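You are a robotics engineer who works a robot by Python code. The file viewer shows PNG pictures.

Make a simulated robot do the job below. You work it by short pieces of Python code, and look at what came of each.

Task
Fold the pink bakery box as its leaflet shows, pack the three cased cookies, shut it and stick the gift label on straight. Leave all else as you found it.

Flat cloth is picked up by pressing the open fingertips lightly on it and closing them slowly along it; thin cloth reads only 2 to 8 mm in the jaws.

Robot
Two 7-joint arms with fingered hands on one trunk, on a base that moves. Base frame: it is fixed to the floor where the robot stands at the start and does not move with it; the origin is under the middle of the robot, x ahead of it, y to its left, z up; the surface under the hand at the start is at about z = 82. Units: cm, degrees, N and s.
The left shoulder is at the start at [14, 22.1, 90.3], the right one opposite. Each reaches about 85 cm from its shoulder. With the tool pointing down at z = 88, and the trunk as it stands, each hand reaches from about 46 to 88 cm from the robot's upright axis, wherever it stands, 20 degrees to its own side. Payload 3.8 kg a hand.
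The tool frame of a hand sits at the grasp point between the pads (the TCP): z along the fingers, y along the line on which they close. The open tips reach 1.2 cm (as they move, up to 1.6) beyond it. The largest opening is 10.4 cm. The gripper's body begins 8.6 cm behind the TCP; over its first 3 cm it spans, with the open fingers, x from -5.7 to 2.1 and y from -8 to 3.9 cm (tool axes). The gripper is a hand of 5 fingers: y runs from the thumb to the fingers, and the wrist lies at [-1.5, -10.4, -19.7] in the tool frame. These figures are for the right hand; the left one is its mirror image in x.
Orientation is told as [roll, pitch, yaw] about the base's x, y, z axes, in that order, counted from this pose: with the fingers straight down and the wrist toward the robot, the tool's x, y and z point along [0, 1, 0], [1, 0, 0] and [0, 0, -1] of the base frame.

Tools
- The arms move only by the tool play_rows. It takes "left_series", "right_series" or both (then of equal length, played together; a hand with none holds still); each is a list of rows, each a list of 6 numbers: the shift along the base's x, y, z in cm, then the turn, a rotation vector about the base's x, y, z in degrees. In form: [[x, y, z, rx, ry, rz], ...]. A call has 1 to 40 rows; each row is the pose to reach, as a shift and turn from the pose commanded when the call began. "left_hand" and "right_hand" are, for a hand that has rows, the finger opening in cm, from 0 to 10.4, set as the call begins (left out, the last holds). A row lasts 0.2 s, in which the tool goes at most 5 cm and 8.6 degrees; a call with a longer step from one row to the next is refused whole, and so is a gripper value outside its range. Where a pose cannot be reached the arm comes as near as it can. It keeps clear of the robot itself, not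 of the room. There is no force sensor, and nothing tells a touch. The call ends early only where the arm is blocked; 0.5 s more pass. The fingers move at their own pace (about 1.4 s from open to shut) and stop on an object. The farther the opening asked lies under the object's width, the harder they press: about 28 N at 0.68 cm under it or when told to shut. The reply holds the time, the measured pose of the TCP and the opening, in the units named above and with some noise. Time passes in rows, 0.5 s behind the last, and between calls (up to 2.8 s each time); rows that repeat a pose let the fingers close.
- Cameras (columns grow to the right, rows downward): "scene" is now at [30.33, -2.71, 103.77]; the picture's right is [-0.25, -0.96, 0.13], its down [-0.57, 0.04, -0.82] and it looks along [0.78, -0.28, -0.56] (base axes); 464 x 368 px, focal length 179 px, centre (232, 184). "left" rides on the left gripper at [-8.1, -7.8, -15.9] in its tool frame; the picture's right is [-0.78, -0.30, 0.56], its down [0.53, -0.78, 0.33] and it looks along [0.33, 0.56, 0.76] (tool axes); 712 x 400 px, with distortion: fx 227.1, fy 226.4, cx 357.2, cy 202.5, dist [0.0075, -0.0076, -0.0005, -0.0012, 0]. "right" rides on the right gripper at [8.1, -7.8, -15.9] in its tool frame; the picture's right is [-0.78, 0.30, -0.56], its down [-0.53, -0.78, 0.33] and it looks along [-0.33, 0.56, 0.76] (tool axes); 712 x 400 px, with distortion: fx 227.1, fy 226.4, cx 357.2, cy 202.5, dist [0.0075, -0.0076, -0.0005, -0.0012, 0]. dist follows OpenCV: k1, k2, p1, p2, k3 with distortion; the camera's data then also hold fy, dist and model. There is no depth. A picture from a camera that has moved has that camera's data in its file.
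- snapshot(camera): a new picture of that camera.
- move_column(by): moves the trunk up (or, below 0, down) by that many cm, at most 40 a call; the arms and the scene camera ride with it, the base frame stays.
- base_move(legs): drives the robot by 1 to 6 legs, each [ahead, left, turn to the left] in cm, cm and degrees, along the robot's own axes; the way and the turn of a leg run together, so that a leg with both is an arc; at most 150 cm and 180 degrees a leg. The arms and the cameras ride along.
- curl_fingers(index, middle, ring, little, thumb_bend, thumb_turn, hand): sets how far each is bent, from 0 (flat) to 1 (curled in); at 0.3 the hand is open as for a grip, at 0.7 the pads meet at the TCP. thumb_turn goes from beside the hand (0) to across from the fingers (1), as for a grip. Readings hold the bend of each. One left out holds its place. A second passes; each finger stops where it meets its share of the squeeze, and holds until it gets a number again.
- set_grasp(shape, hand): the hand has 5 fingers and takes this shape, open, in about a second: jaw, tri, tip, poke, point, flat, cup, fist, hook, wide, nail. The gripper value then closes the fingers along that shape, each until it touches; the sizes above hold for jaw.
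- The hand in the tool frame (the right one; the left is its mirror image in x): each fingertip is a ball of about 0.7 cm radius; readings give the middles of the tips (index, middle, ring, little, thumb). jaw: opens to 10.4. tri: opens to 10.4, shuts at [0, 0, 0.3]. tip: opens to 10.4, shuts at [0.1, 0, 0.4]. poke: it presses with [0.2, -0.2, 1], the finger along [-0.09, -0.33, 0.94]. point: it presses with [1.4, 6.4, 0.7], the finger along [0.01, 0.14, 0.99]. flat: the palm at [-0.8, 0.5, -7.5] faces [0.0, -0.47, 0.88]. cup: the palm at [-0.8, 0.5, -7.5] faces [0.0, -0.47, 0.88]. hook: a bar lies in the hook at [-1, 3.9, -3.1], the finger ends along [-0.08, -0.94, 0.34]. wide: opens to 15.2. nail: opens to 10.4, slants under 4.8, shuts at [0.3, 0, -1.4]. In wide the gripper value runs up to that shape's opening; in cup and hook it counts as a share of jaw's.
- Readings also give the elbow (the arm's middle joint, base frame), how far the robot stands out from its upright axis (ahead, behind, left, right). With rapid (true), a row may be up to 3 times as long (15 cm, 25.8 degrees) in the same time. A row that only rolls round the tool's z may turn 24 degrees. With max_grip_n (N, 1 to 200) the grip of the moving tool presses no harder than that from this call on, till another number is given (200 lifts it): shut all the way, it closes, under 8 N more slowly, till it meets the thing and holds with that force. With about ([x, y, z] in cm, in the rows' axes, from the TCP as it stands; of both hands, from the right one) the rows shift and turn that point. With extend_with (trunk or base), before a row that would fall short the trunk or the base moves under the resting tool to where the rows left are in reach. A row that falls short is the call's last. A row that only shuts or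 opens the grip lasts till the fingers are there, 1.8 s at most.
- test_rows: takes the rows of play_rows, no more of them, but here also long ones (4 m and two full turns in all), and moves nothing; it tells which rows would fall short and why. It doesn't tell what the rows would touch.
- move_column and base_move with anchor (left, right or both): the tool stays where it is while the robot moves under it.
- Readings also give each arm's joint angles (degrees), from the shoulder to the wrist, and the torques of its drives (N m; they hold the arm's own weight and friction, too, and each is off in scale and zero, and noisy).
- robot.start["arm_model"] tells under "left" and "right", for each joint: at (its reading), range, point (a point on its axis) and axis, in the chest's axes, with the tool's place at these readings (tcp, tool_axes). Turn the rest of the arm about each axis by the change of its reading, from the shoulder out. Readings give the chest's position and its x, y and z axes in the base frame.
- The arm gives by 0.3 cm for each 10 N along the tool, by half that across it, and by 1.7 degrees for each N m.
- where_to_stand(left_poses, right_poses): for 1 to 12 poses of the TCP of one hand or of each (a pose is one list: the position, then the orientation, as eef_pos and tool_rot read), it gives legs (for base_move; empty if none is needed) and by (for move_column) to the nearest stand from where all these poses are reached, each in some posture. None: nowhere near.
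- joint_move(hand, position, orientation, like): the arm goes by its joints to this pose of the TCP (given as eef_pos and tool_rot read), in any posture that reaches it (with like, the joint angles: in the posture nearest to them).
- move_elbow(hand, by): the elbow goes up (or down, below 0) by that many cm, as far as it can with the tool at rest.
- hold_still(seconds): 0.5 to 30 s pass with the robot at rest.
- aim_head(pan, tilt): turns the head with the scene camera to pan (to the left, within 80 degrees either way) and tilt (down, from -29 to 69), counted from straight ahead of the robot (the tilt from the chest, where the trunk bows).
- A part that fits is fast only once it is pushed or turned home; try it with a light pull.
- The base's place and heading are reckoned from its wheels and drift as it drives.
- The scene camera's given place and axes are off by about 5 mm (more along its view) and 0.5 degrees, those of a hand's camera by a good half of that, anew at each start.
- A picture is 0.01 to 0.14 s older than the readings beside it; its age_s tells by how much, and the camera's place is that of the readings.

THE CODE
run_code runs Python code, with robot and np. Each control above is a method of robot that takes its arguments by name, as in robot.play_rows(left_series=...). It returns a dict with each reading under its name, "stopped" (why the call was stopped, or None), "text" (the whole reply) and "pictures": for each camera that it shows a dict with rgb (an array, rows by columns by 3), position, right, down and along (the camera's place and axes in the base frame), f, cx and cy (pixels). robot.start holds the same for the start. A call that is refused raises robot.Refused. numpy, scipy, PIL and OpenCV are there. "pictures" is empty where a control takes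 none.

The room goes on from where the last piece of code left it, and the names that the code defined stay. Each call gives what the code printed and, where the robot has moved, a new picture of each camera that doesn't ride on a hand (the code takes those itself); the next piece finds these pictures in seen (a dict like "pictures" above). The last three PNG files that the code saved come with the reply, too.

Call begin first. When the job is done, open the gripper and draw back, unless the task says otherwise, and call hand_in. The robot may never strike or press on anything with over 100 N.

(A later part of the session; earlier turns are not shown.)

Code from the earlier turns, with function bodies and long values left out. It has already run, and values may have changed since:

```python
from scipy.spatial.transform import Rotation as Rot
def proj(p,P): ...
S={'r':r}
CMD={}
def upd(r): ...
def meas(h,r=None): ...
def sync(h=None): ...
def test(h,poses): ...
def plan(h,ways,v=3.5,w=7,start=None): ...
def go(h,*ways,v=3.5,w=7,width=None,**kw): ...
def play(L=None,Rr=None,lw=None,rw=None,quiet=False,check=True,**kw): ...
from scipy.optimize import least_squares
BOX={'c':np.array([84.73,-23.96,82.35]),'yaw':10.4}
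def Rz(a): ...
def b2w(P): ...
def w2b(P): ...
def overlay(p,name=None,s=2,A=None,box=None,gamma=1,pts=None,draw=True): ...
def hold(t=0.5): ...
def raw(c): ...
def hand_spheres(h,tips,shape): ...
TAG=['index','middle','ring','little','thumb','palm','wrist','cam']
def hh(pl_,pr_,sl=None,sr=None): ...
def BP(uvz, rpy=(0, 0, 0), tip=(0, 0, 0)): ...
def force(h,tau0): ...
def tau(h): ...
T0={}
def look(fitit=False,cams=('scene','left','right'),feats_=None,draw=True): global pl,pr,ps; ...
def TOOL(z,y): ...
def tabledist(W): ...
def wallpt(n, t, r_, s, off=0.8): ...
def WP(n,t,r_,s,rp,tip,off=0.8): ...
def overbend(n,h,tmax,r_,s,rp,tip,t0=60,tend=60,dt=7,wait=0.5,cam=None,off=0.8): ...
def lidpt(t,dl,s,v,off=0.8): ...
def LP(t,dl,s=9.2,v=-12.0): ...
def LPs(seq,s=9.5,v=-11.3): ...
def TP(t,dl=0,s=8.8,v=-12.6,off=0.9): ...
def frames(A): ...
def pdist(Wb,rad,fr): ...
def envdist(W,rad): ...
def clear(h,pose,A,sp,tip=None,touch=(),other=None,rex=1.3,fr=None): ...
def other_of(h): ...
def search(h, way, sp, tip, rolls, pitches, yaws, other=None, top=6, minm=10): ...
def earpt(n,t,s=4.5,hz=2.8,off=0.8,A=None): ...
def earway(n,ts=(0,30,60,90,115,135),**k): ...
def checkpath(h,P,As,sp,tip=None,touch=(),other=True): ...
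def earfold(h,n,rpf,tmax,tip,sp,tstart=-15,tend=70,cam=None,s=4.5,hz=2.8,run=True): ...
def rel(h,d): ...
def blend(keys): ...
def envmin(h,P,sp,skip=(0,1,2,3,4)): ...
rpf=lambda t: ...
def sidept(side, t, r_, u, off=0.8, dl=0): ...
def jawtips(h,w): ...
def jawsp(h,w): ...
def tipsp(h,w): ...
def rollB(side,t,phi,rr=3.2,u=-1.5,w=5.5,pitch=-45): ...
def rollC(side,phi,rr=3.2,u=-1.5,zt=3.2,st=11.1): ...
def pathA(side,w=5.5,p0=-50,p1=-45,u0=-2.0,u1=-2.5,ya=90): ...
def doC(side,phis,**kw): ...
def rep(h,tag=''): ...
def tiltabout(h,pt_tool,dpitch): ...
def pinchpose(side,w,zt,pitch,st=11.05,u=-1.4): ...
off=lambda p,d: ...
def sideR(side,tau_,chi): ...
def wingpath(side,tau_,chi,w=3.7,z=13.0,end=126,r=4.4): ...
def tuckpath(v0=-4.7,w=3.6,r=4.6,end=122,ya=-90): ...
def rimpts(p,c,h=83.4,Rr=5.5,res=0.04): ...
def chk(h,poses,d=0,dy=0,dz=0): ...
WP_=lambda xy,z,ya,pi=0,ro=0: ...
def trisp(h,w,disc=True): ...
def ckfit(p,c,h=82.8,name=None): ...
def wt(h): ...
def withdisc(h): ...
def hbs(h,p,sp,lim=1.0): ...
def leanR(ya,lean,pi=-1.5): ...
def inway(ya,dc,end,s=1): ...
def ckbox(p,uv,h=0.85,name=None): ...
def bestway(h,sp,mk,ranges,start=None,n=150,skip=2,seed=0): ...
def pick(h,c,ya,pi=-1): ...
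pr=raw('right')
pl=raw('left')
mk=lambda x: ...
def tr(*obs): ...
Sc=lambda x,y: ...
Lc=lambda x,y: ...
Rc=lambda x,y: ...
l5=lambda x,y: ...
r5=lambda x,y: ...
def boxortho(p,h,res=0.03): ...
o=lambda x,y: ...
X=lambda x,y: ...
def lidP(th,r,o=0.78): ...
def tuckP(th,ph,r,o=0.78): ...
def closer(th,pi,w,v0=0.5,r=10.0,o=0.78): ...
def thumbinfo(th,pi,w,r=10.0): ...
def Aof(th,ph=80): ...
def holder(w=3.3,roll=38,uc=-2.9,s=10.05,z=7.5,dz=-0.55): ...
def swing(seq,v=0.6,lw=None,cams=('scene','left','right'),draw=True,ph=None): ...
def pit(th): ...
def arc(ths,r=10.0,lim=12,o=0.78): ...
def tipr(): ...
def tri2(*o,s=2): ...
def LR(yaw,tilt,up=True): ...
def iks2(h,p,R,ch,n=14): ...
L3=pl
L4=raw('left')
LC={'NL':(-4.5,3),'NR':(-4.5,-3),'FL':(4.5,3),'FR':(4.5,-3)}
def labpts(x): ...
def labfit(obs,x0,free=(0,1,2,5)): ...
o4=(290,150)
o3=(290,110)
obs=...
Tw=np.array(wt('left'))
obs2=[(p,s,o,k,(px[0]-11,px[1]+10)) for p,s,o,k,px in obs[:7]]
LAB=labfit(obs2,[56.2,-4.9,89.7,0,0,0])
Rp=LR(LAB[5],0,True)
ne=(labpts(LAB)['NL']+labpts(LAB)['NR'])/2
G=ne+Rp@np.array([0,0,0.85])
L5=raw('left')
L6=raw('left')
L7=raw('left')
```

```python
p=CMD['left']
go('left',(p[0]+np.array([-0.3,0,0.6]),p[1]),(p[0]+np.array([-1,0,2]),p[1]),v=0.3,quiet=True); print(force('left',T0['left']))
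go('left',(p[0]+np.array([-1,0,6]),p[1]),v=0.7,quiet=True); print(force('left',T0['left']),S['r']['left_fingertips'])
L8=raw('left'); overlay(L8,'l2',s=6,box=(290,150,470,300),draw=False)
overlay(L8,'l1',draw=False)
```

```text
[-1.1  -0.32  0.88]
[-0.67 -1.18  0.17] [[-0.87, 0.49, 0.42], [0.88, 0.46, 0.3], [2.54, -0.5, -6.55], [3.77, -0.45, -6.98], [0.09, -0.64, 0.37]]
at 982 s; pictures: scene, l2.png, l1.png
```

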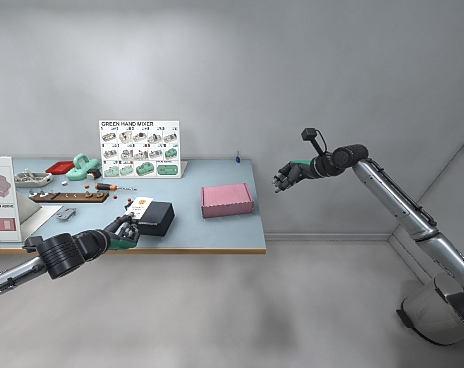

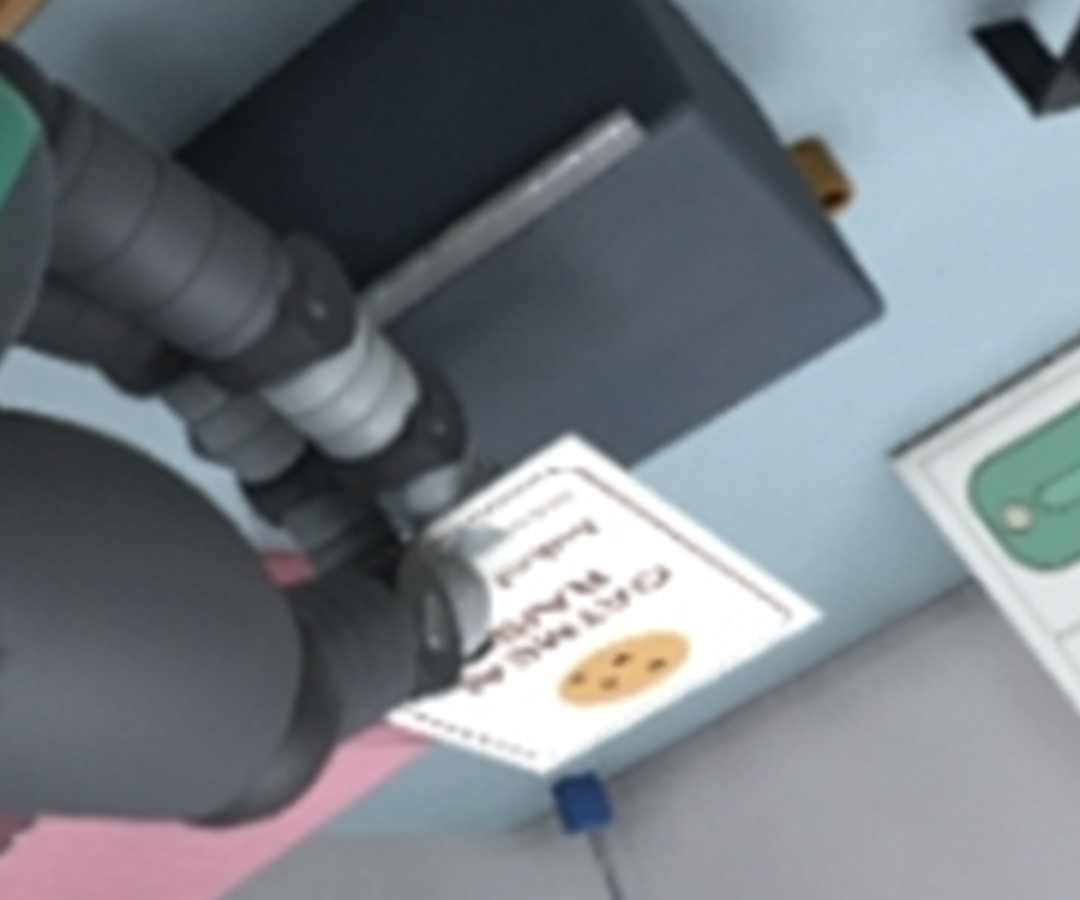

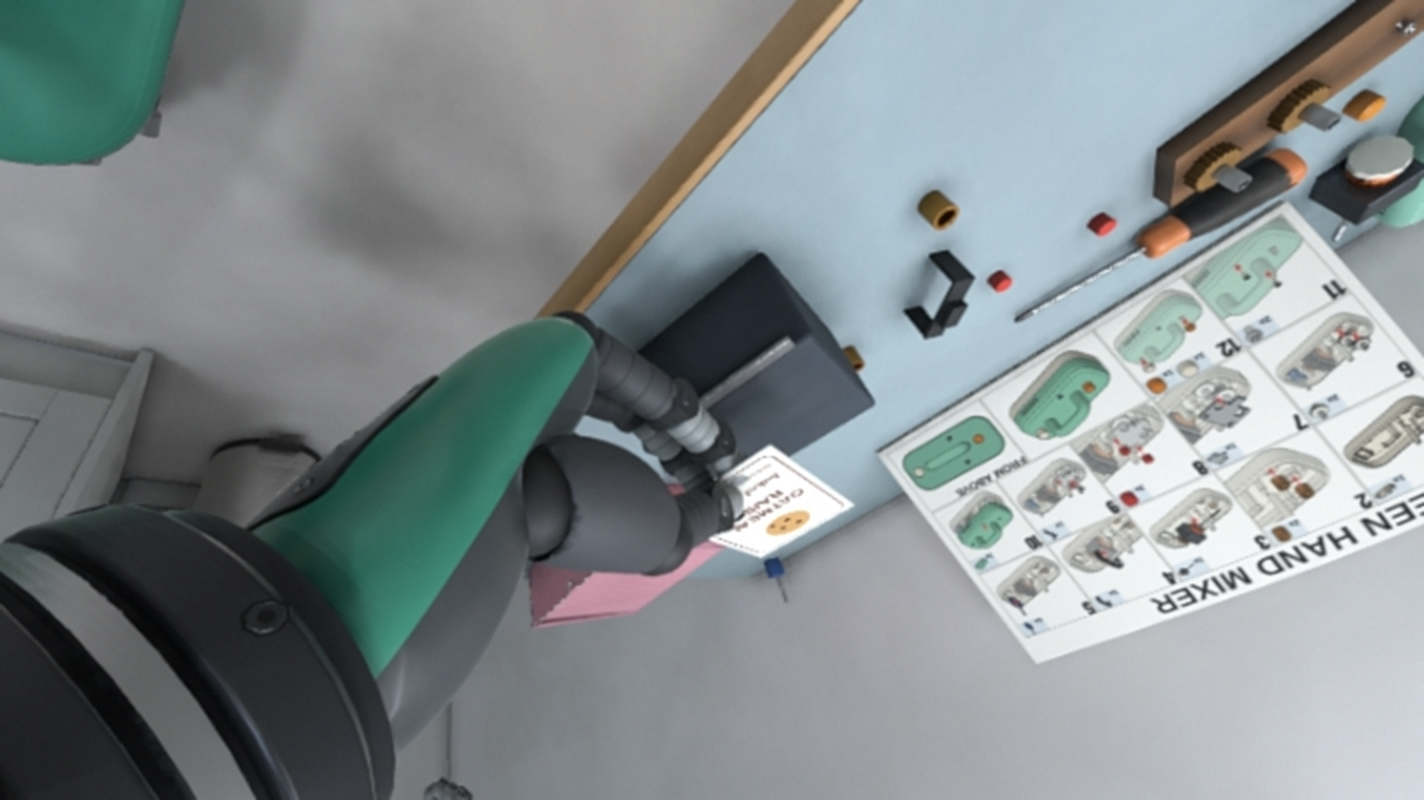

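```python
p=CMD['left']
go('left',(p[0]+np.array([0,0,3]),p[1]),v=1.0,quiet=True)
upd(robot.set_grasp(shape='poke',hand='right')); print(S['r']['right_eef_pos'],S['r']['right_fingertips'])
upd(robot.base_move(legs=[[13,0,0]])); print(S['r']['stopped'],S['r']['robot x, y, heading'],S['r']['chest position']); sync()
Rb=Rz(BOX['yaw'])@LR(0,20,True)
hov=(b2w((-4.0,-1.95,14.5)),Rb)
P=plan('left',[hov],v=1.5,w=3); print(test('left',P).split('\n')[0],chk('left',P))
RH=BP((3.5,-13,12),(30,0,20),(0.2,-0.2,0.3))
PR=plan('right',[RH],v=2,w=5); print(test('right',PR).split('\n')[0],chk('right',PR))
L9=raw('left'); overlay(L9,'l2',s=6,box=(290,150,470,300),draw=False)
```

```text
[64.1, -49.32, 102.09] [[0.12, 0.58, 0.45], [-0.9, -0.29, -4.16], [-2.52, -0.68, -4.88], [-3.8, -0.91, -5.62], [0.89, 0.02, -3.81]]
None [15.51, -40.44, 5.7] [14.9, -40.27, 121.94]
every row is in reach [(17, 83, 127), (16, 81, 128), (16, 78, 128), (16, 75, 128), (16, 72, 128), (17, 69, 127), (18, 66, 126), (18, 63, 126), (20, 59, 124), (21, 56, 123), (22, 53, 122), (24, 50, 120), (26, 46, 118), (28, 43, 116), (30, 40, 114), (32, 37, 112), (33, 33, 109), (33, 30, 107), (32, 27, 104), (32, 24, 101), (31, 20, 98), (31, 17, 94)]
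every row is in reach [(54, 42, 88), (55, 40, 84), (55, 37, 79), (54, 34, 74), (53, 30, 68), (49, 26, 61), (45, 22, 54), (40, 17, 45)]
at 987 s; pictures: scene, l2.png
```

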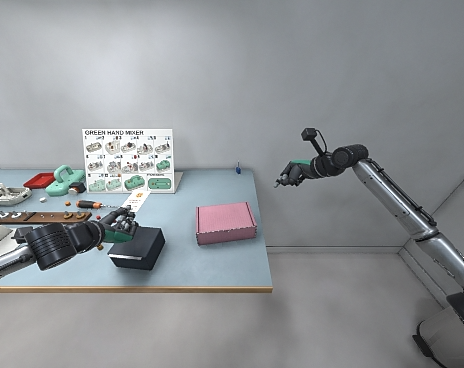

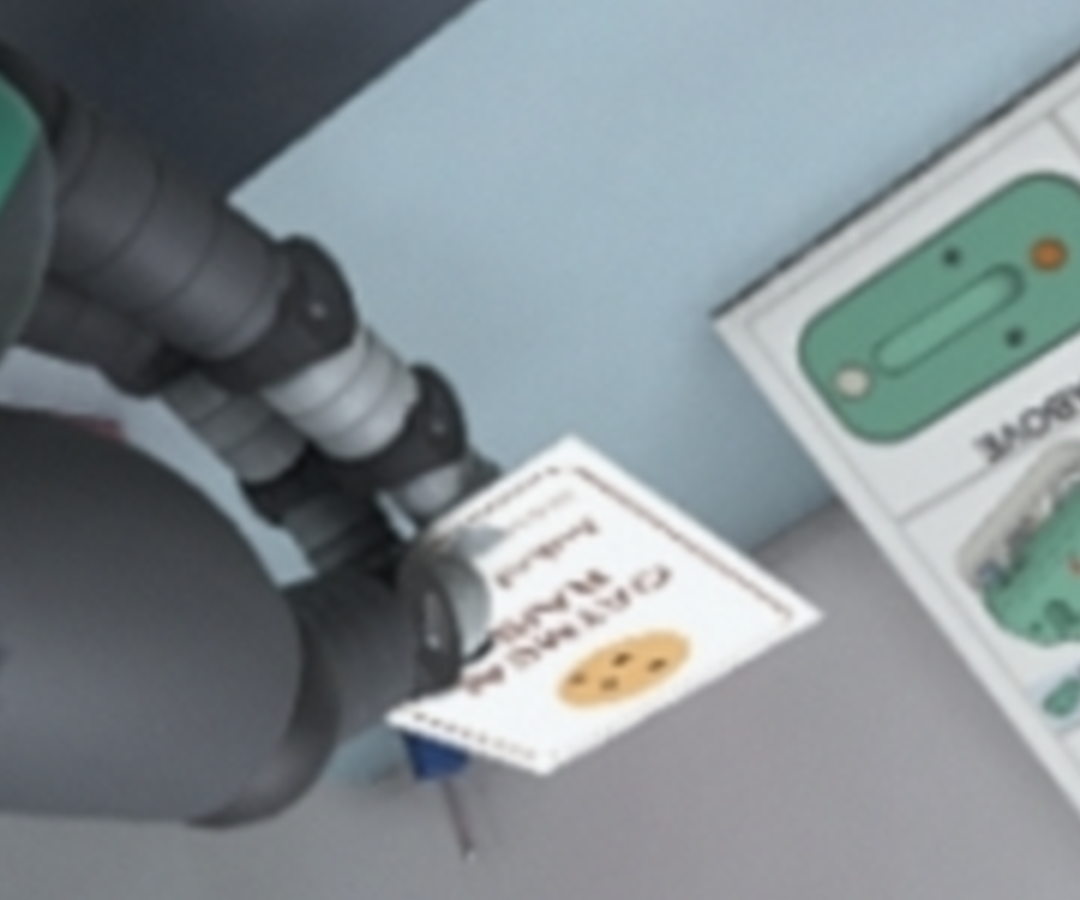

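```python
P=plan('left',[off(hov,(0,0,7))],v=1.5,w=3); play(L=P)
PR=plan('right',[off(RH,(0,0,7))],v=2,w=5); play(Rr=PR)
upd(robot.move_column(by=-7)); print(S['r']['stopped'],S['r']['chest position'],w2b(S['r']['left_eef_pos']),w2b(S['r']['right_eef_pos'])); sync()
go('left',hov,v=1.0,w=3); go('right',RH,v=1.5,w=4)
print(S['r']['left_joint angles'],S['r']['right_joint angles'])
look(draw=True)
```

```text
left pos [ 71.05 -34.13 103.62] rpy [  -0.2   70.2 -165.2] err [-0.1  -0.15 -0.08] [ 0.12 -0.18 -0.09] w 0.0 elbow [41.98, -13.27, 107.22]
right pos [ 81.46 -42.61 101.36] rpy [30.1  0.3 35.3] err [-0.16  0.24  0.  ] [-0.09  0.3   0.22] w 0.01 elbow [48.52, -67.01, 111.81]
None [17.07, -40.09, 114.83] [-4.01 -2.06 14.53] [  3.87 -13.2   12.18]
left pos [ 71.1  -34.01  96.73] rpy [  -0.6   70.1 -165.7] err [-0.05 -0.03  0.03] [ 0.22 -0.04 -0.21] w 0.0 elbow [44.6, -10.89, 102.15]
right pos [ 81.58 -42.79  94.32] rpy [30.1  0.2 35.1] err [-0.04  0.06 -0.04] [-0.03  0.22  0.02] w 0.01 elbow [48.98, -65.44, 101.04]
[71.3, 13.2, -64.2, 101.2, 31.3, -106.5, -105.5] [65.1, 14.9, -20.9, 60.7, 62.8, -81.5, -3.7]
at 996 s; pictures: scene, scene.png, left.png, right.png
```

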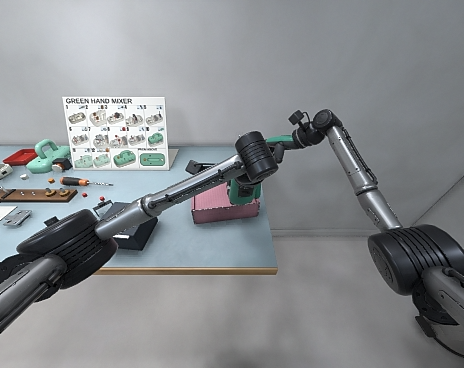

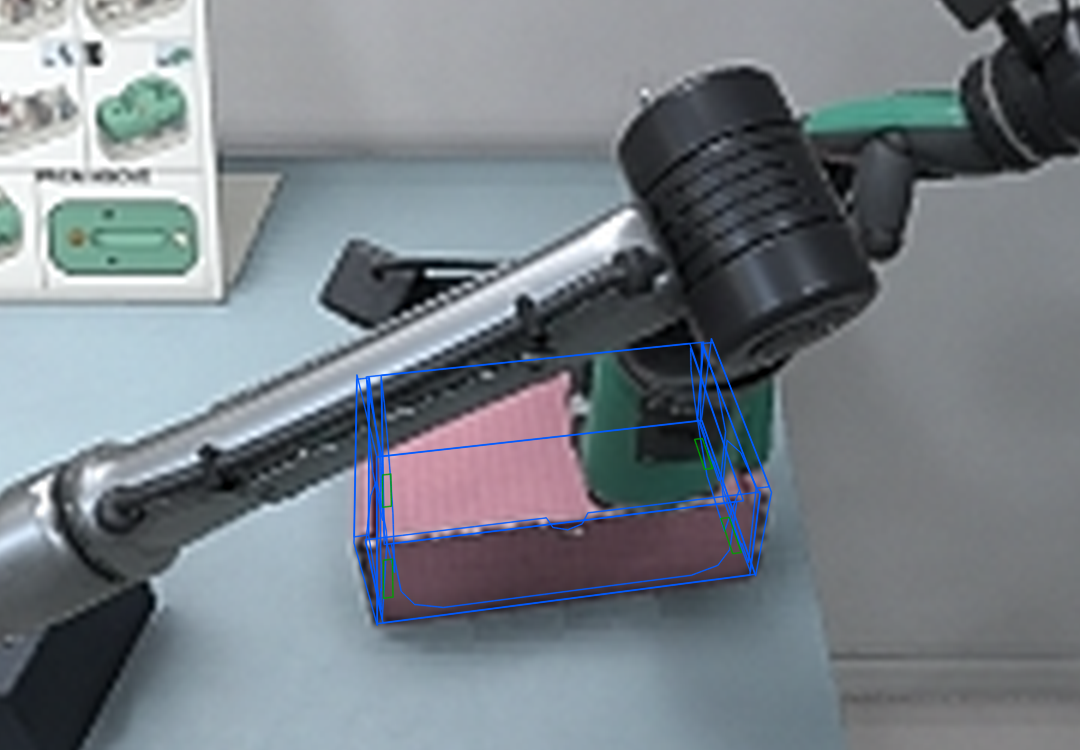

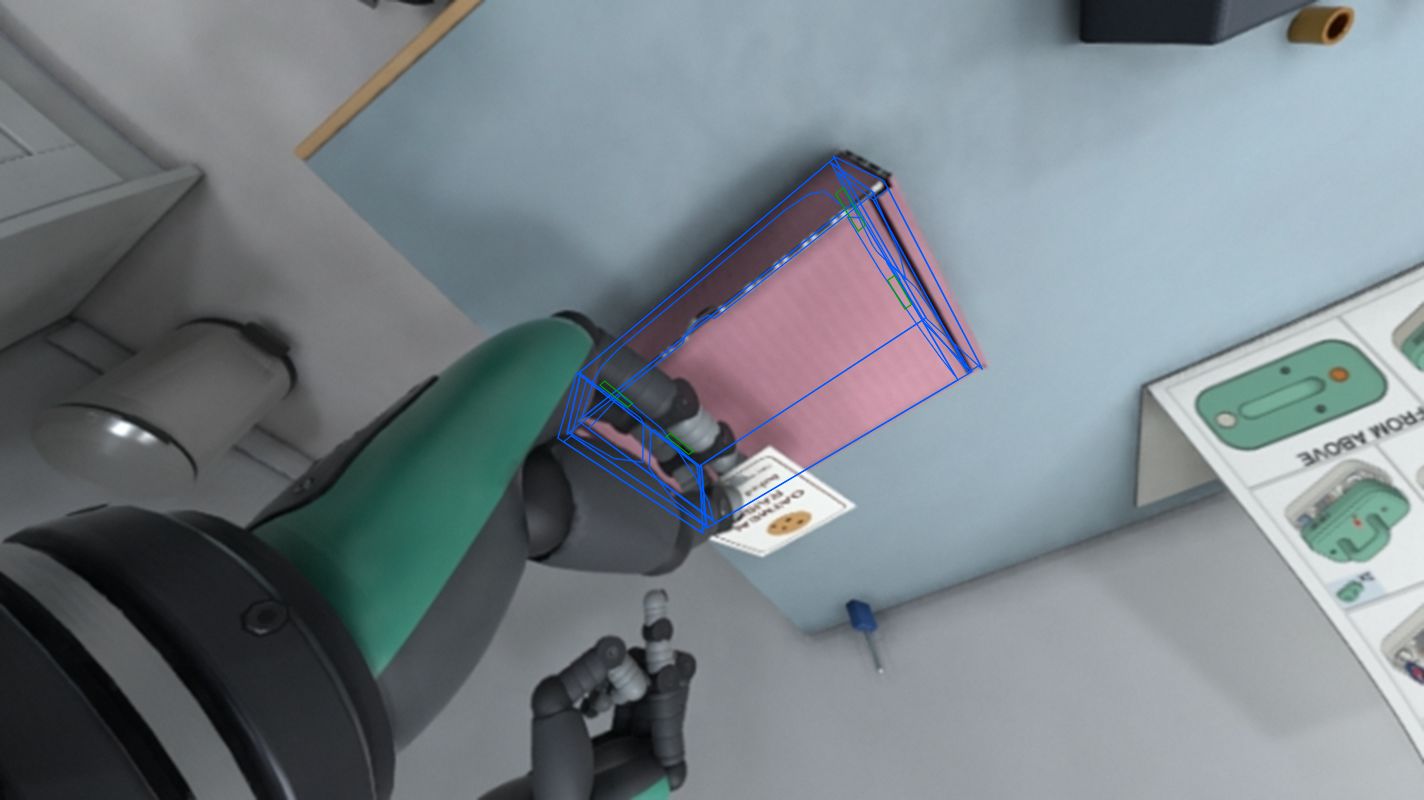

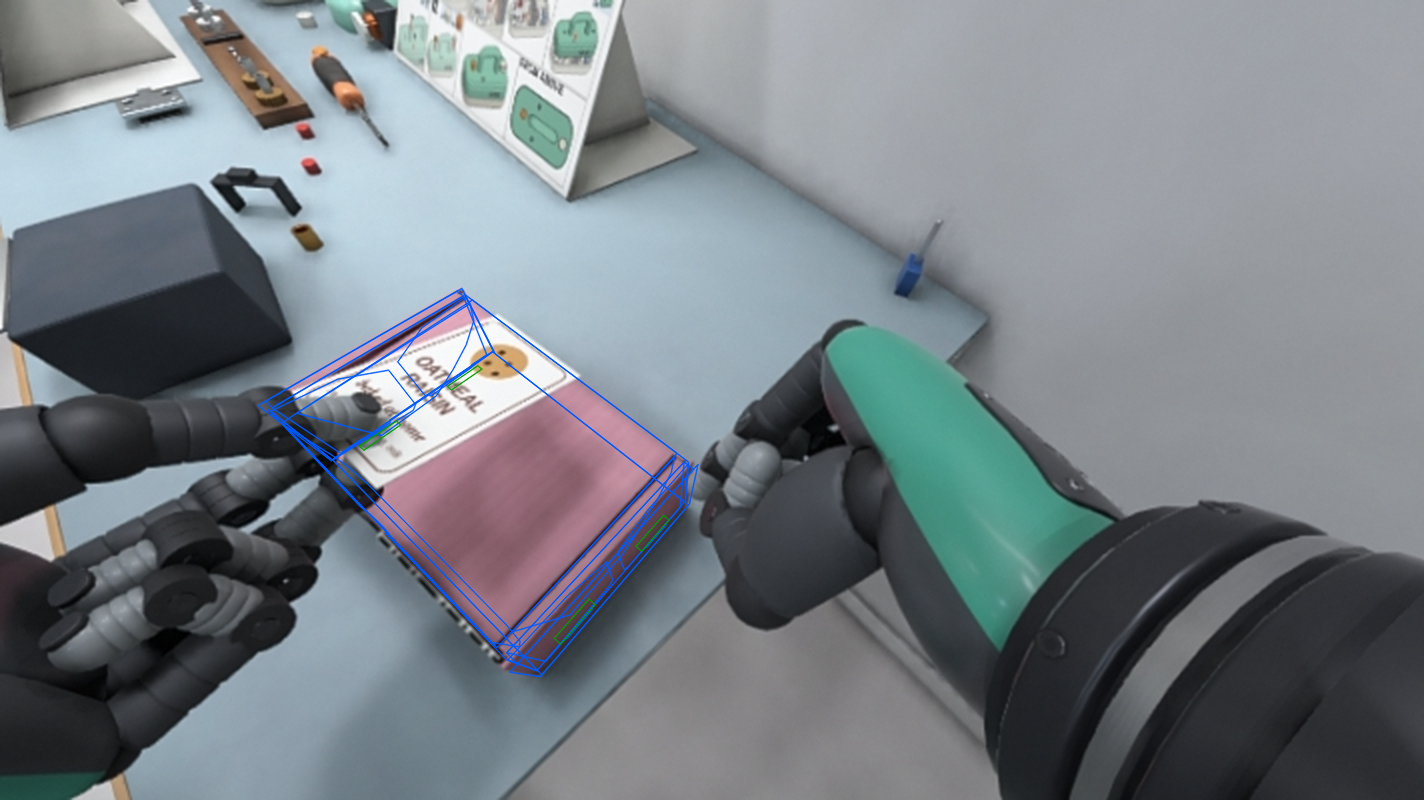

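```python
overlay(pr,'r0',s=5,box=(120,135,360,345),draw=False,gamma=0.9)
overlay(pl,'l0',s=5,box=(280,65,510,290),draw=False,gamma=0.9)
```

```text
at 996 s; pictures: r0.png, l0.png
```

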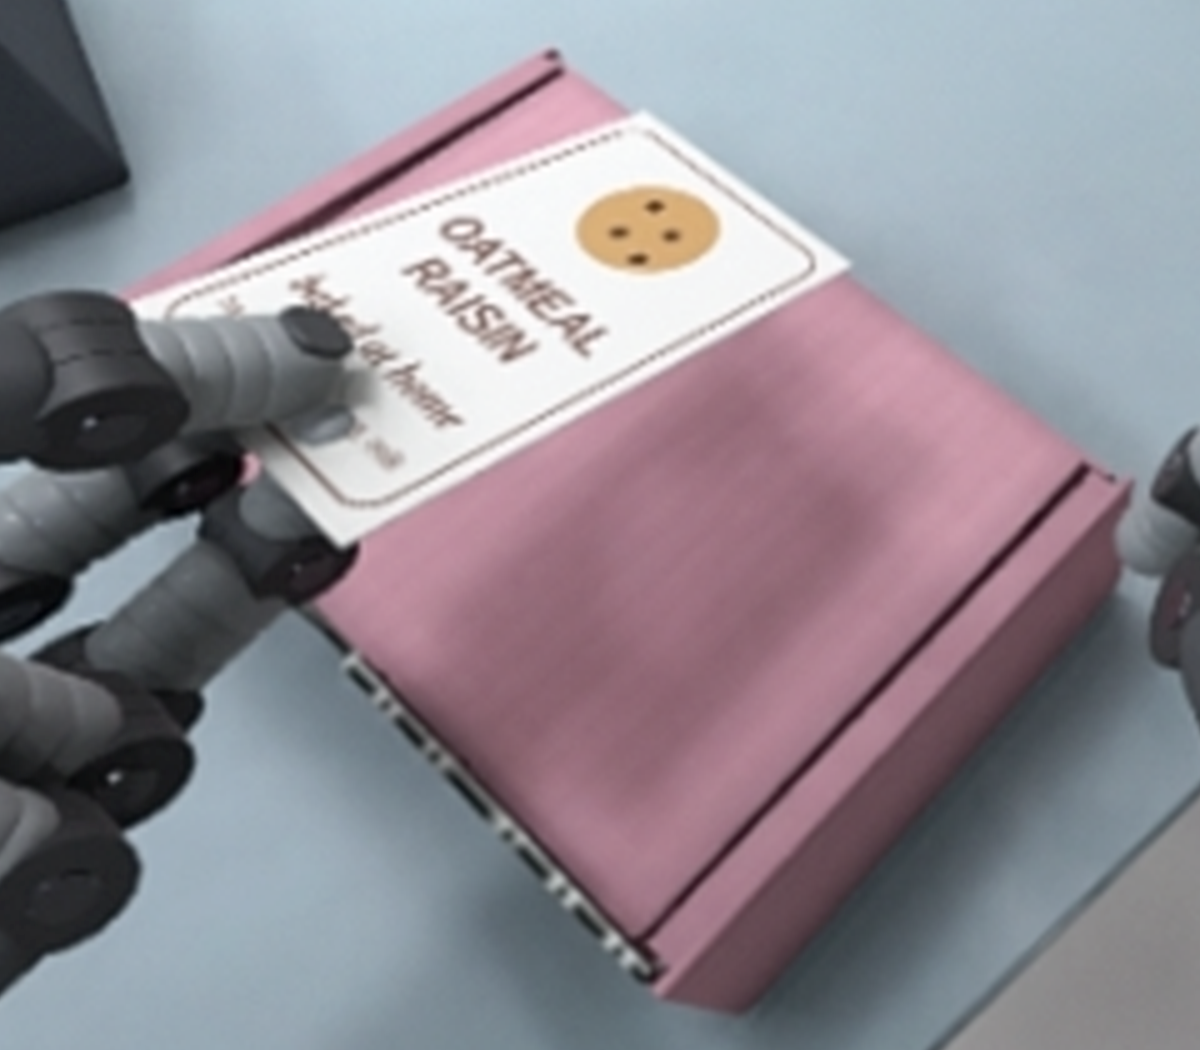

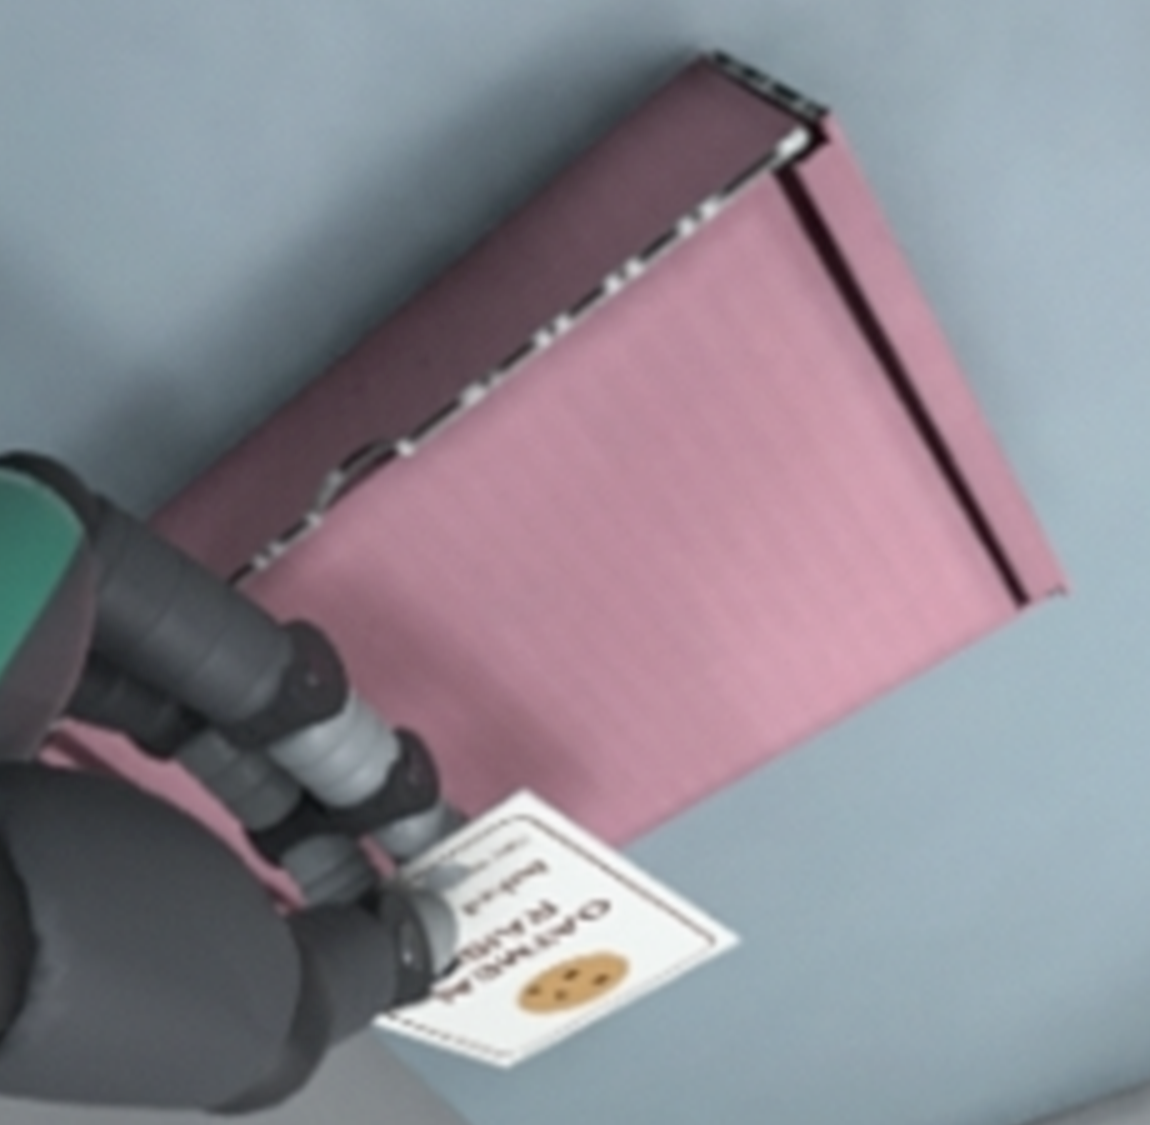

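```python
BPT={'sLb':(6.5,10.3,6.58),'sRb':(6.5,-10.3,6.58),'sLf':(-6.5,10.3,6.58),'sRf':(-6.5,-10.3,6.58),'sLf0':(-6.5,10.35,0),'sRf0':(-6.5,-10.35,0),'nR':(-6.4,-1.05,6.45),'nL':(-6.4,1.05,6.45),
'lRb':(6.4,-9.2,6.55),'lLb':(6.4,9.2,6.55),'FR_':(-6.4,-10,6.45),'FL_':(-6.4,10,6.45)}
def bundle(views,x0,apply=True):
    n=len(views)
    def unpack(z):
        c=BOX['c']+np.array([z[0],z[1],0]); Rb_=Rz(BOX['yaw']+z[2]); x=np.array(x0,float)+z[3:9]; return c,Rb_,x
    def res(z,show=False):
        c,Rb_,x=unpack(z); Pp=labpts(x); out=[]
        for i,(p,s,o,d) in enumerate(views):
            e=z[9+6*i:15+6*i]; Rc_=Rot.from_rotvec(np.radians(e[3:])).as_matrix(); pos=np.array(p['position'],float); rr=[]
            for k,px in d.items():
                Xw=c+Rb_@(np.array(BPT[k]) if k in BPT else Pp[k]); Xw=pos+Rc_@(Xw-pos)+e[:3]
                q=np.ravel(proj(p,Xw[None]))[:2]-(np.array(px)/s+np.array(o)); out+=list(q/0.6); rr.append((k,round(float(np.linalg.norm(q)),1)))
            out+=list(e[:3]/0.25)+list(e[3:]/0.35)
            if show: print(rr,e.round(2))
        return out
    r=least_squares(res,np.zeros(9+6*n)); res(r.x,True); c,Rb_,x=unpack(r.x)
    if apply: BOX['c']=c; BOX['yaw']+=r.x[2]
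    print('box',c.round(2),r.x[:3].round(2),'label(box frame)',x.round(2)); print({k:v.round(2).tolist() for k,v in labpts(x).items()})
    return x
vr=(pr,5,(120,135),{'sLb':(553,45),'sRb':(1133,481),'sRf':(657,995),'sRf0':(743,1015),'nR':(348,661),'lRb':(1082,463),'lLb':(566,73),'FR_':(651,976),'FL':(645,110),'FR':(851,266),'NR':(336,547)})
vl=(pl,5,(280,65),{'sLf':(833,112),'sLf0':(712,48),'sLb':(1070,594),'nL':(402,446),'nR':(314,518),'lLb':(1019,607),'FL_':(808,134),'NL':(525,787),'FL':(742,939),'FR':(507,1068)})
XL=bundle([vr,vl],[0,-2,13.5,0,13,0])
print(w2b(CMD['left'][0]),w2b(meas('left')[0])); rep('left')
```

```text
[('sLb', 0.9), ('sRb', 1.3), ('sRf', 0.4), ('sRf0', 0.3), ('nR', 0.1), ('lRb', 1.8), ('lLb', 1.6), ('FR_', 0.4), ('FL', 0.5), ('FR', 0.3), ('NR', 0.3)] [ 0.04 -0.17 -0.16  0.19  0.23  0.13]
[('sLf', 1.4), ('sLf0', 1.2), ('sLb', 0.4), ('nL', 0.8), ('nR', 1.7), ('lLb', 1.8), ('FL_', 0.9), ('NL', 0.4), ('FL', 0.1), ('FR', 0.2)] [-0.04  0.17  0.05  0.42  0.07 -0.06]
box [ 74.44 -30.87  82.2 ] [-0.07  0.19 -0.04] label(box frame) [-0.21 -2.09 13.63 -1.64 14.34 -0.65]
{'NL': [-4.56, 0.96, 14.66], 'NR': [-4.58, -5.04, 14.83], 'FL': [4.16, 0.86, 12.43], 'FR': [4.14, -5.14, 12.6]}
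[-3.99 -2.16 14.5 ] [-4.02 -2.18 14.49]
 w 0.0 idx [-3.79 -1.31 13.89] mid [-3.89 -3.06 13.95] ring [-10.01  -4.71  17.18] th [-3.45 -2.27 14.97] F [ 5.8  1.  -8.1]
at 996 s; pictures: none, as the robot has not moved
```

```python
pm,Rmm=meas('left')
Rl_w=Rz(BOX['yaw'])@Rot.from_euler('xyz',XL[3:],degrees=True).as_matrix(); cl_w=b2w(XL[:3])
pc_,Rc_=CMD['left']
T_R=Rc_.T@Rl_w; T_p=Rc_.T@(cl_w-pc_)
print(T_p.round(2))
def placepose(tilt,h=0.0,du=0,dv=0,yaw=0,roll=0):
    Rl=Rz(BOX['yaw'])@Rot.from_euler('xyz',(roll,tilt,yaw),degrees=True).as_matrix()
    cl=b2w((4.5+du,-1.95+dv,6.56+h))-Rl@np.array([4.5,0,0])
    Rt=Rl@T_R.T; return (cl-Rt@T_p,Rt)
spL=hand_spheres('left',np.array(S['r']['left_fingertips']),'tri')
def lidclear(p,sp):
    Wb=np.array([w2b(x) for x in p[0]+sp[:,:3]@p[1].T]); dx=np.maximum(0,-6.5-Wb[:,0]); dzz=np.maximum(0,Wb[:,2]-6.5); d=np.hypot(dx,dzz)-sp[:,3]; i=np.argmin(d); return round(d[i],2),TAG[int(sp[i,4])],Wb[i].round(1)
for t in (17,19,21,23): print(t,lidclear(placepose(t),spL),w2b(placepose(t)[0]).round(2))
upd(robot.move_elbow(hand='left',by=8)); print(S['r']['stopped'],S['r']['left_joint angles'],S['r']['left_elbow'],w2b(S['r']['left_eef_pos']))
P=plan('left',[placepose(21,3),placepose(21,0)],v=1,w=2); print(test('left',P).split('\n')[0],chk('left',P))
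```

```text
[-0.07 -0.47  3.85]
17 (np.float64(0.01), 'middle', array([-6.8, -3. ,  7.3])) [-3.54 -2.06  8.92]
19 (np.float64(0.38), 'middle', array([-6.8, -3. ,  7.7])) [-3.45 -2.06  9.2 ]
21 (np.float64(0.75), 'middle', array([-6.8, -3. ,  8.1])) [-3.35 -2.06  9.47]
23 (np.float64(1.13), 'middle', array([-6.7, -3. ,  8.5])) [-3.24 -2.06  9.75]
None [90.0, 18.5, -83.1, 101.2, 49.6, -95.5, -92.3] [46.35, -8.46, 110.39] [-4.03 -2.17 14.48]
every row is in reach [(27, 18, 100), (28, 18, 98), (28, 18, 97), (28, 17, 95), (28, 17, 95), (28, 17, 95), (29, 17, 94)]
at 997 s; pictures: scene
```

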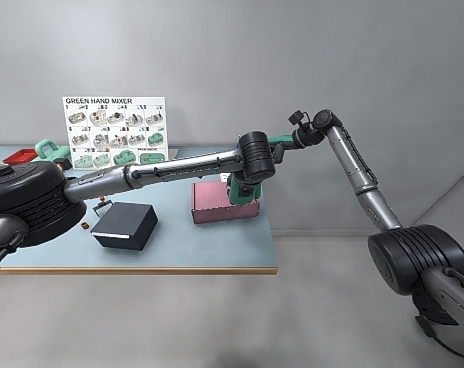

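```python
TL=20
go('left',placepose(TL,3),placepose(TL,1.0),v=0.7,w=2)
go('right',BP((4.0,-9,10),(30,0,20),(0.2,-0.2,0.3)),v=1.0)
hold(0.5)
look(draw=False,cams=('left','right'))
overlay(pr,'r0',s=5,box=(150,135,390,345),draw=False,gamma=0.9)
overlay(pl,'l0',s=5,box=(280,85,530,300),draw=False,gamma=0.9)
```

```text
left pos [ 71.89 -33.8   92.35] rpy [  -4.    64.2 -168.6] err [ 0.2  -0.06 -0.19] [ 0.11  0.13 -0.16] w 0.0 elbow [46.26, -8.82, 108.89]
right pos [ 80.87 -38.56  92.16] rpy [30.1  0.2 35.1] err [-0.12  0.11 -0.2 ] [-0.03  0.22  0.06] w 0.01 elbow [48.5, -63.75, 99.83]
at 1001 s; pictures: scene, right.png, r0.png, l0.png
```

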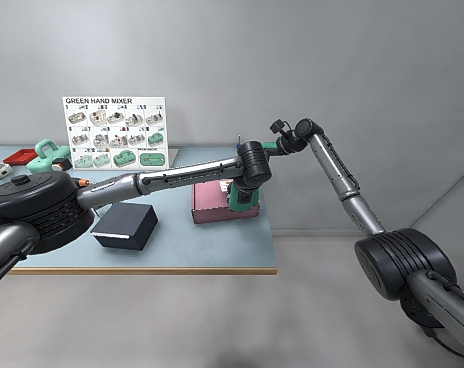

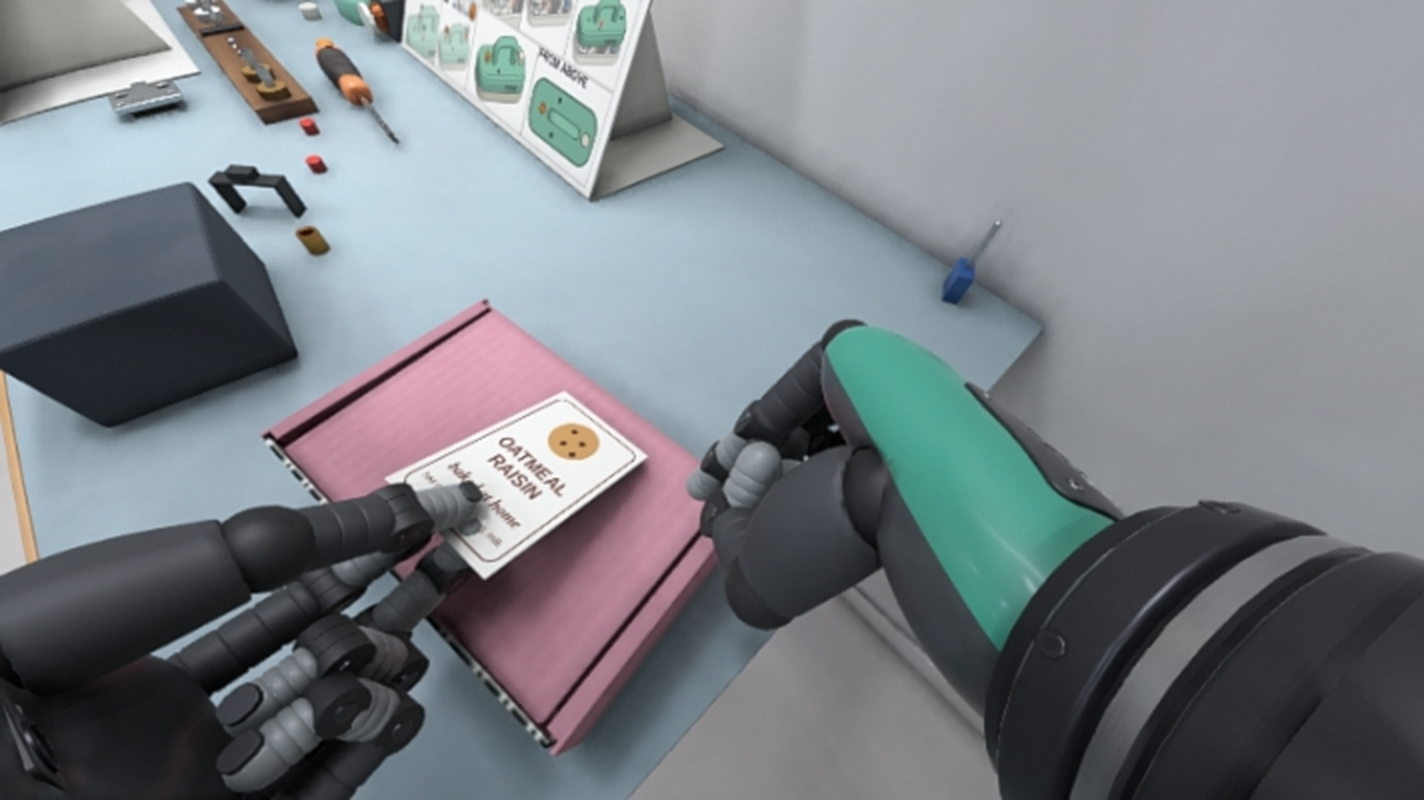

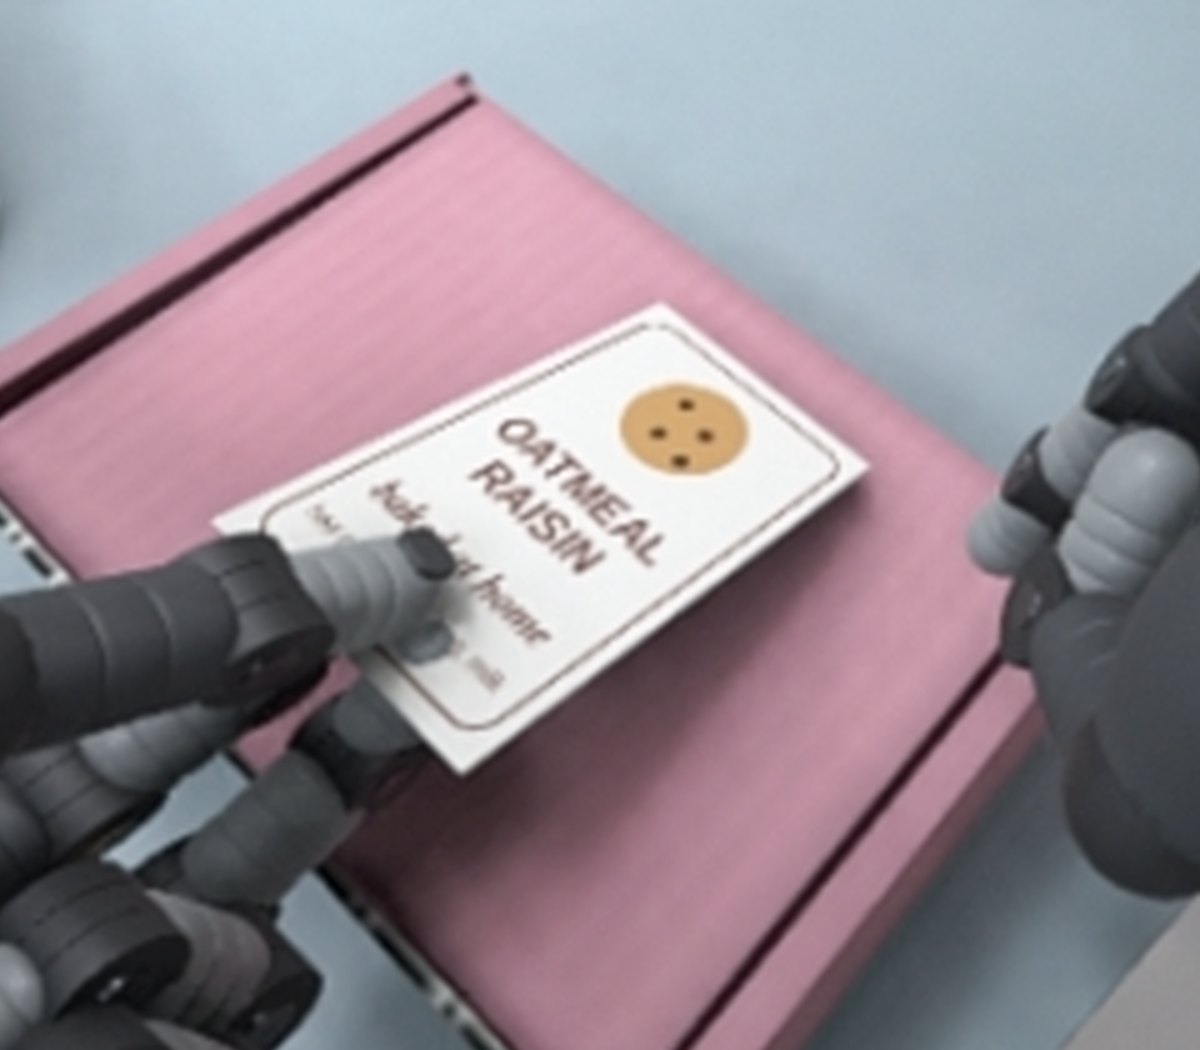

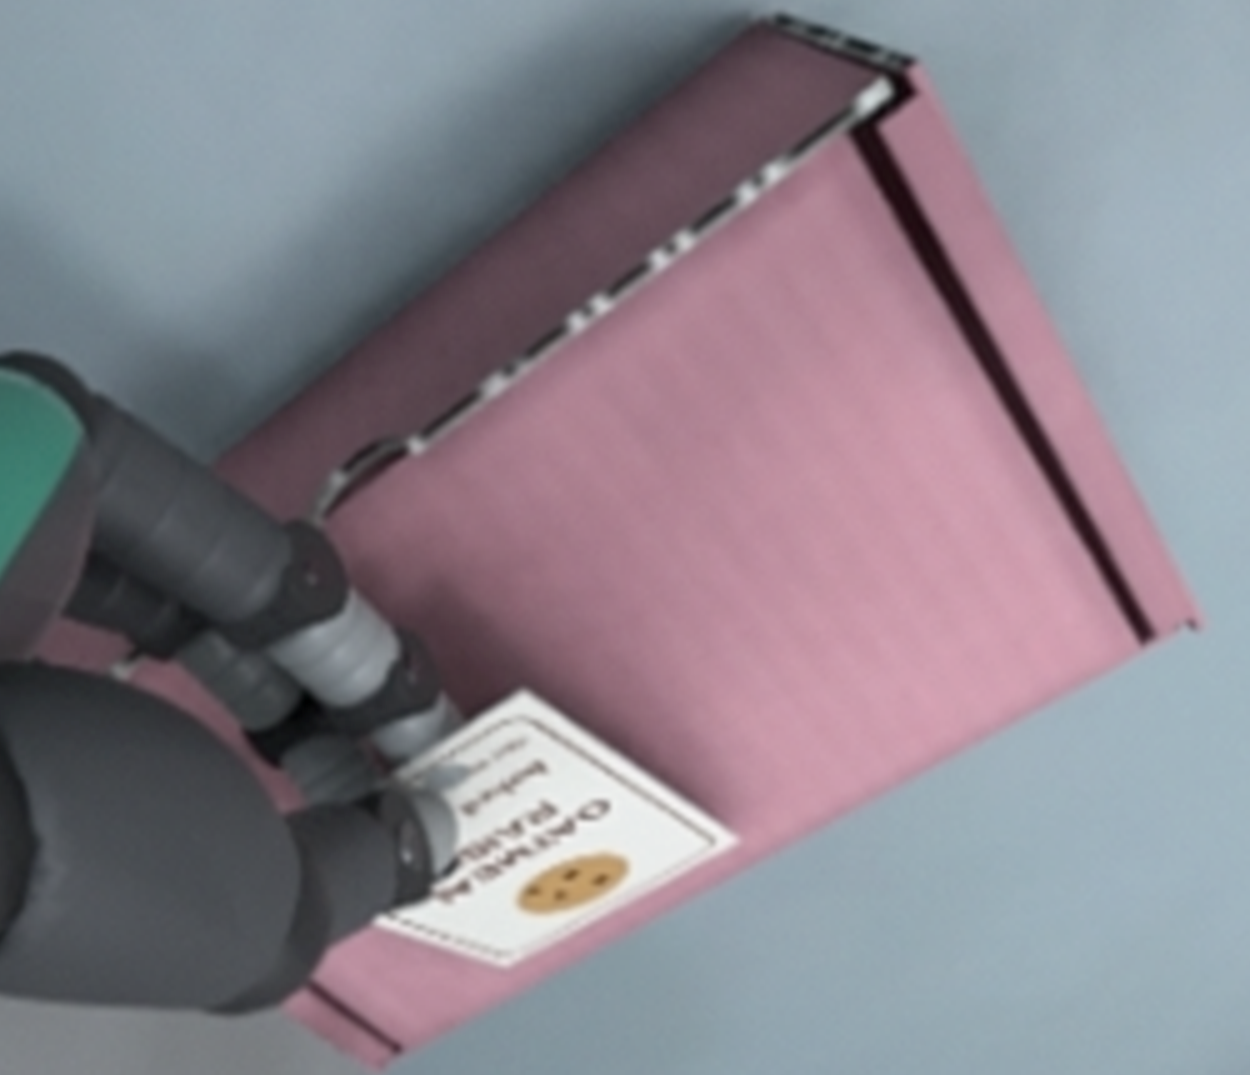

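```python
vr=(pr,5,(150,135),{'sLb':(462,70),'lLb':(479,99),'sLf':(-95,415),'sRf':(635,1212),'FR_':(625,1187),'FL':(661,301),'FR':(871,467),'NR':(462,776),'NL':(211,520)})
vl=(pl,5,(280,85),{'sLf':(920,62),'sLf0':(775,12),'sLb':(1205,626),'nL':(412,445),'nR':(314,518),'lLb':(1143,644),'FL_':(890,83),'sRb':(381,1070),'lRb':(402,1052),'NL':(524,687),'FL':(741,839),'FR':(507,968)})
XL=bundle([vr,vl],[0,-2,9,0,20,0])
rep('left'); rep('right')
```

```text
[('sLb', 0.5), ('lLb', 1.9), ('sLf', 1.1), ('sRf', 0.8), ('FR_', 0.1), ('FL', 0.2), ('FR', 0.5), ('NR', 0.2), ('NL', 0.6)] [-0.01 -0.12 -0.09 -0.01 -0.21  0.17]
[('sLf', 1.0), ('sLf0', 1.7), ('sLb', 0.6), ('nL', 0.2), ('nR', 0.8), ('lLb', 1.9), ('FL_', 1.1), ('sRb', 0.5), ('lRb', 1.7), ('NL', 0.4), ('FL', 0.2), ('FR', 0.6)] [ 0.01  0.12  0.06  0.2  -0.15 -0.1 ]
box [ 74.22 -30.86  82.2 ] [-0.23  0.   -0.04] label(box frame) [ 0.34 -2.1   8.95  0.66 20.17 -0.05]
{'NL': [-3.87, 0.9, 10.54], 'NR': [-3.9, -5.1, 10.47], 'FL': [4.57, 0.89, 7.43], 'FR': [4.55, -5.11, 7.37]}
 w 0.0 idx [-2.88 -1.29  9.67] mid [-2.97 -3.04  9.7 ] ring [-8.73 -4.81 13.48] th [-2.43 -2.28 10.68] F [ 4.3  0.2 -9.3]
 w 0.01 idx [ 4.36 -8.83  9.84] mid [  5.28 -12.2   13.59] ring [  5.51 -14.13  13.56] th [  4.76 -10.72  13.87] F [ 3.3 -2.2 -5.8]
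at 1001 s; pictures: none, as the robot has not moved
```

```python
Rl_w=Rz(BOX['yaw'])@Rot.from_euler('xyz',XL[3:],degrees=True).as_matrix(); cl_w=b2w(XL[:3])
pc_,Rc_=CMD['left']; T_R=Rc_.T@Rl_w; T_p=Rc_.T@(cl_w-pc_)
tipR=np.array(S['r']['right_fingertips'][0]); print(tipR)
def pk(u,v,z,rpy=(30,0,20)): return BP((u,v,z),rpy,tipR)
go('left',placepose(TL,0.7),v=0.2,w=1,quiet=True)
spP=hand_spheres('right',np.array(S['r']['right_fingertips']),'poke')
print('hh',hh(placepose(TL,0),pk(4.0,-1.95,7.5),spL,spP), 'lid',lidclear(pk(4.0,-1.95,7.3),spP[spP[:,4]>0]))
go('right',pk(4.1,-1.95,10),v=0.8,quiet=True)
go('left',placepose(TL,0.3),placepose(TL,0.0),v=0.12,w=1,quiet=True); rep('left')
go('right',pk(4.0,-1.95,8.3),v=0.4,quiet=True); rep('right')
look(draw=False,cams=('left','right'))
overlay(pr,'r0',s=5,box=(180,135,420,345),draw=False,gamma=0.9)
overlay(pl,'l0',s=5,box=(280,85,540,310),draw=False,gamma=0.9)
```

```text
[0.22 0.02 0.32]
hh (np.float64(3.6), 'thumb', 'thumb') lid (np.float64(2.1), 'ring', array([ 8.3, -5.4,  9.5]))
 w 0.0 idx [-2.96 -1.07  8.82] mid [-3.04 -2.8   8.79] ring [-8.77 -4.58 12.6 ] th [-2.5  -2.02  9.76] F [ 4.5  0.2 -9.7]
 w 0.01 idx [ 3.87 -1.78  8.22] mid [ 4.79 -5.15 11.97] ring [ 5.01 -7.08 11.94] th [ 4.27 -3.67 12.25] F [ 2.7 -2.7 -4.7]
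at 1007 s; pictures: scene, right.png, r0.png, l0.png
```

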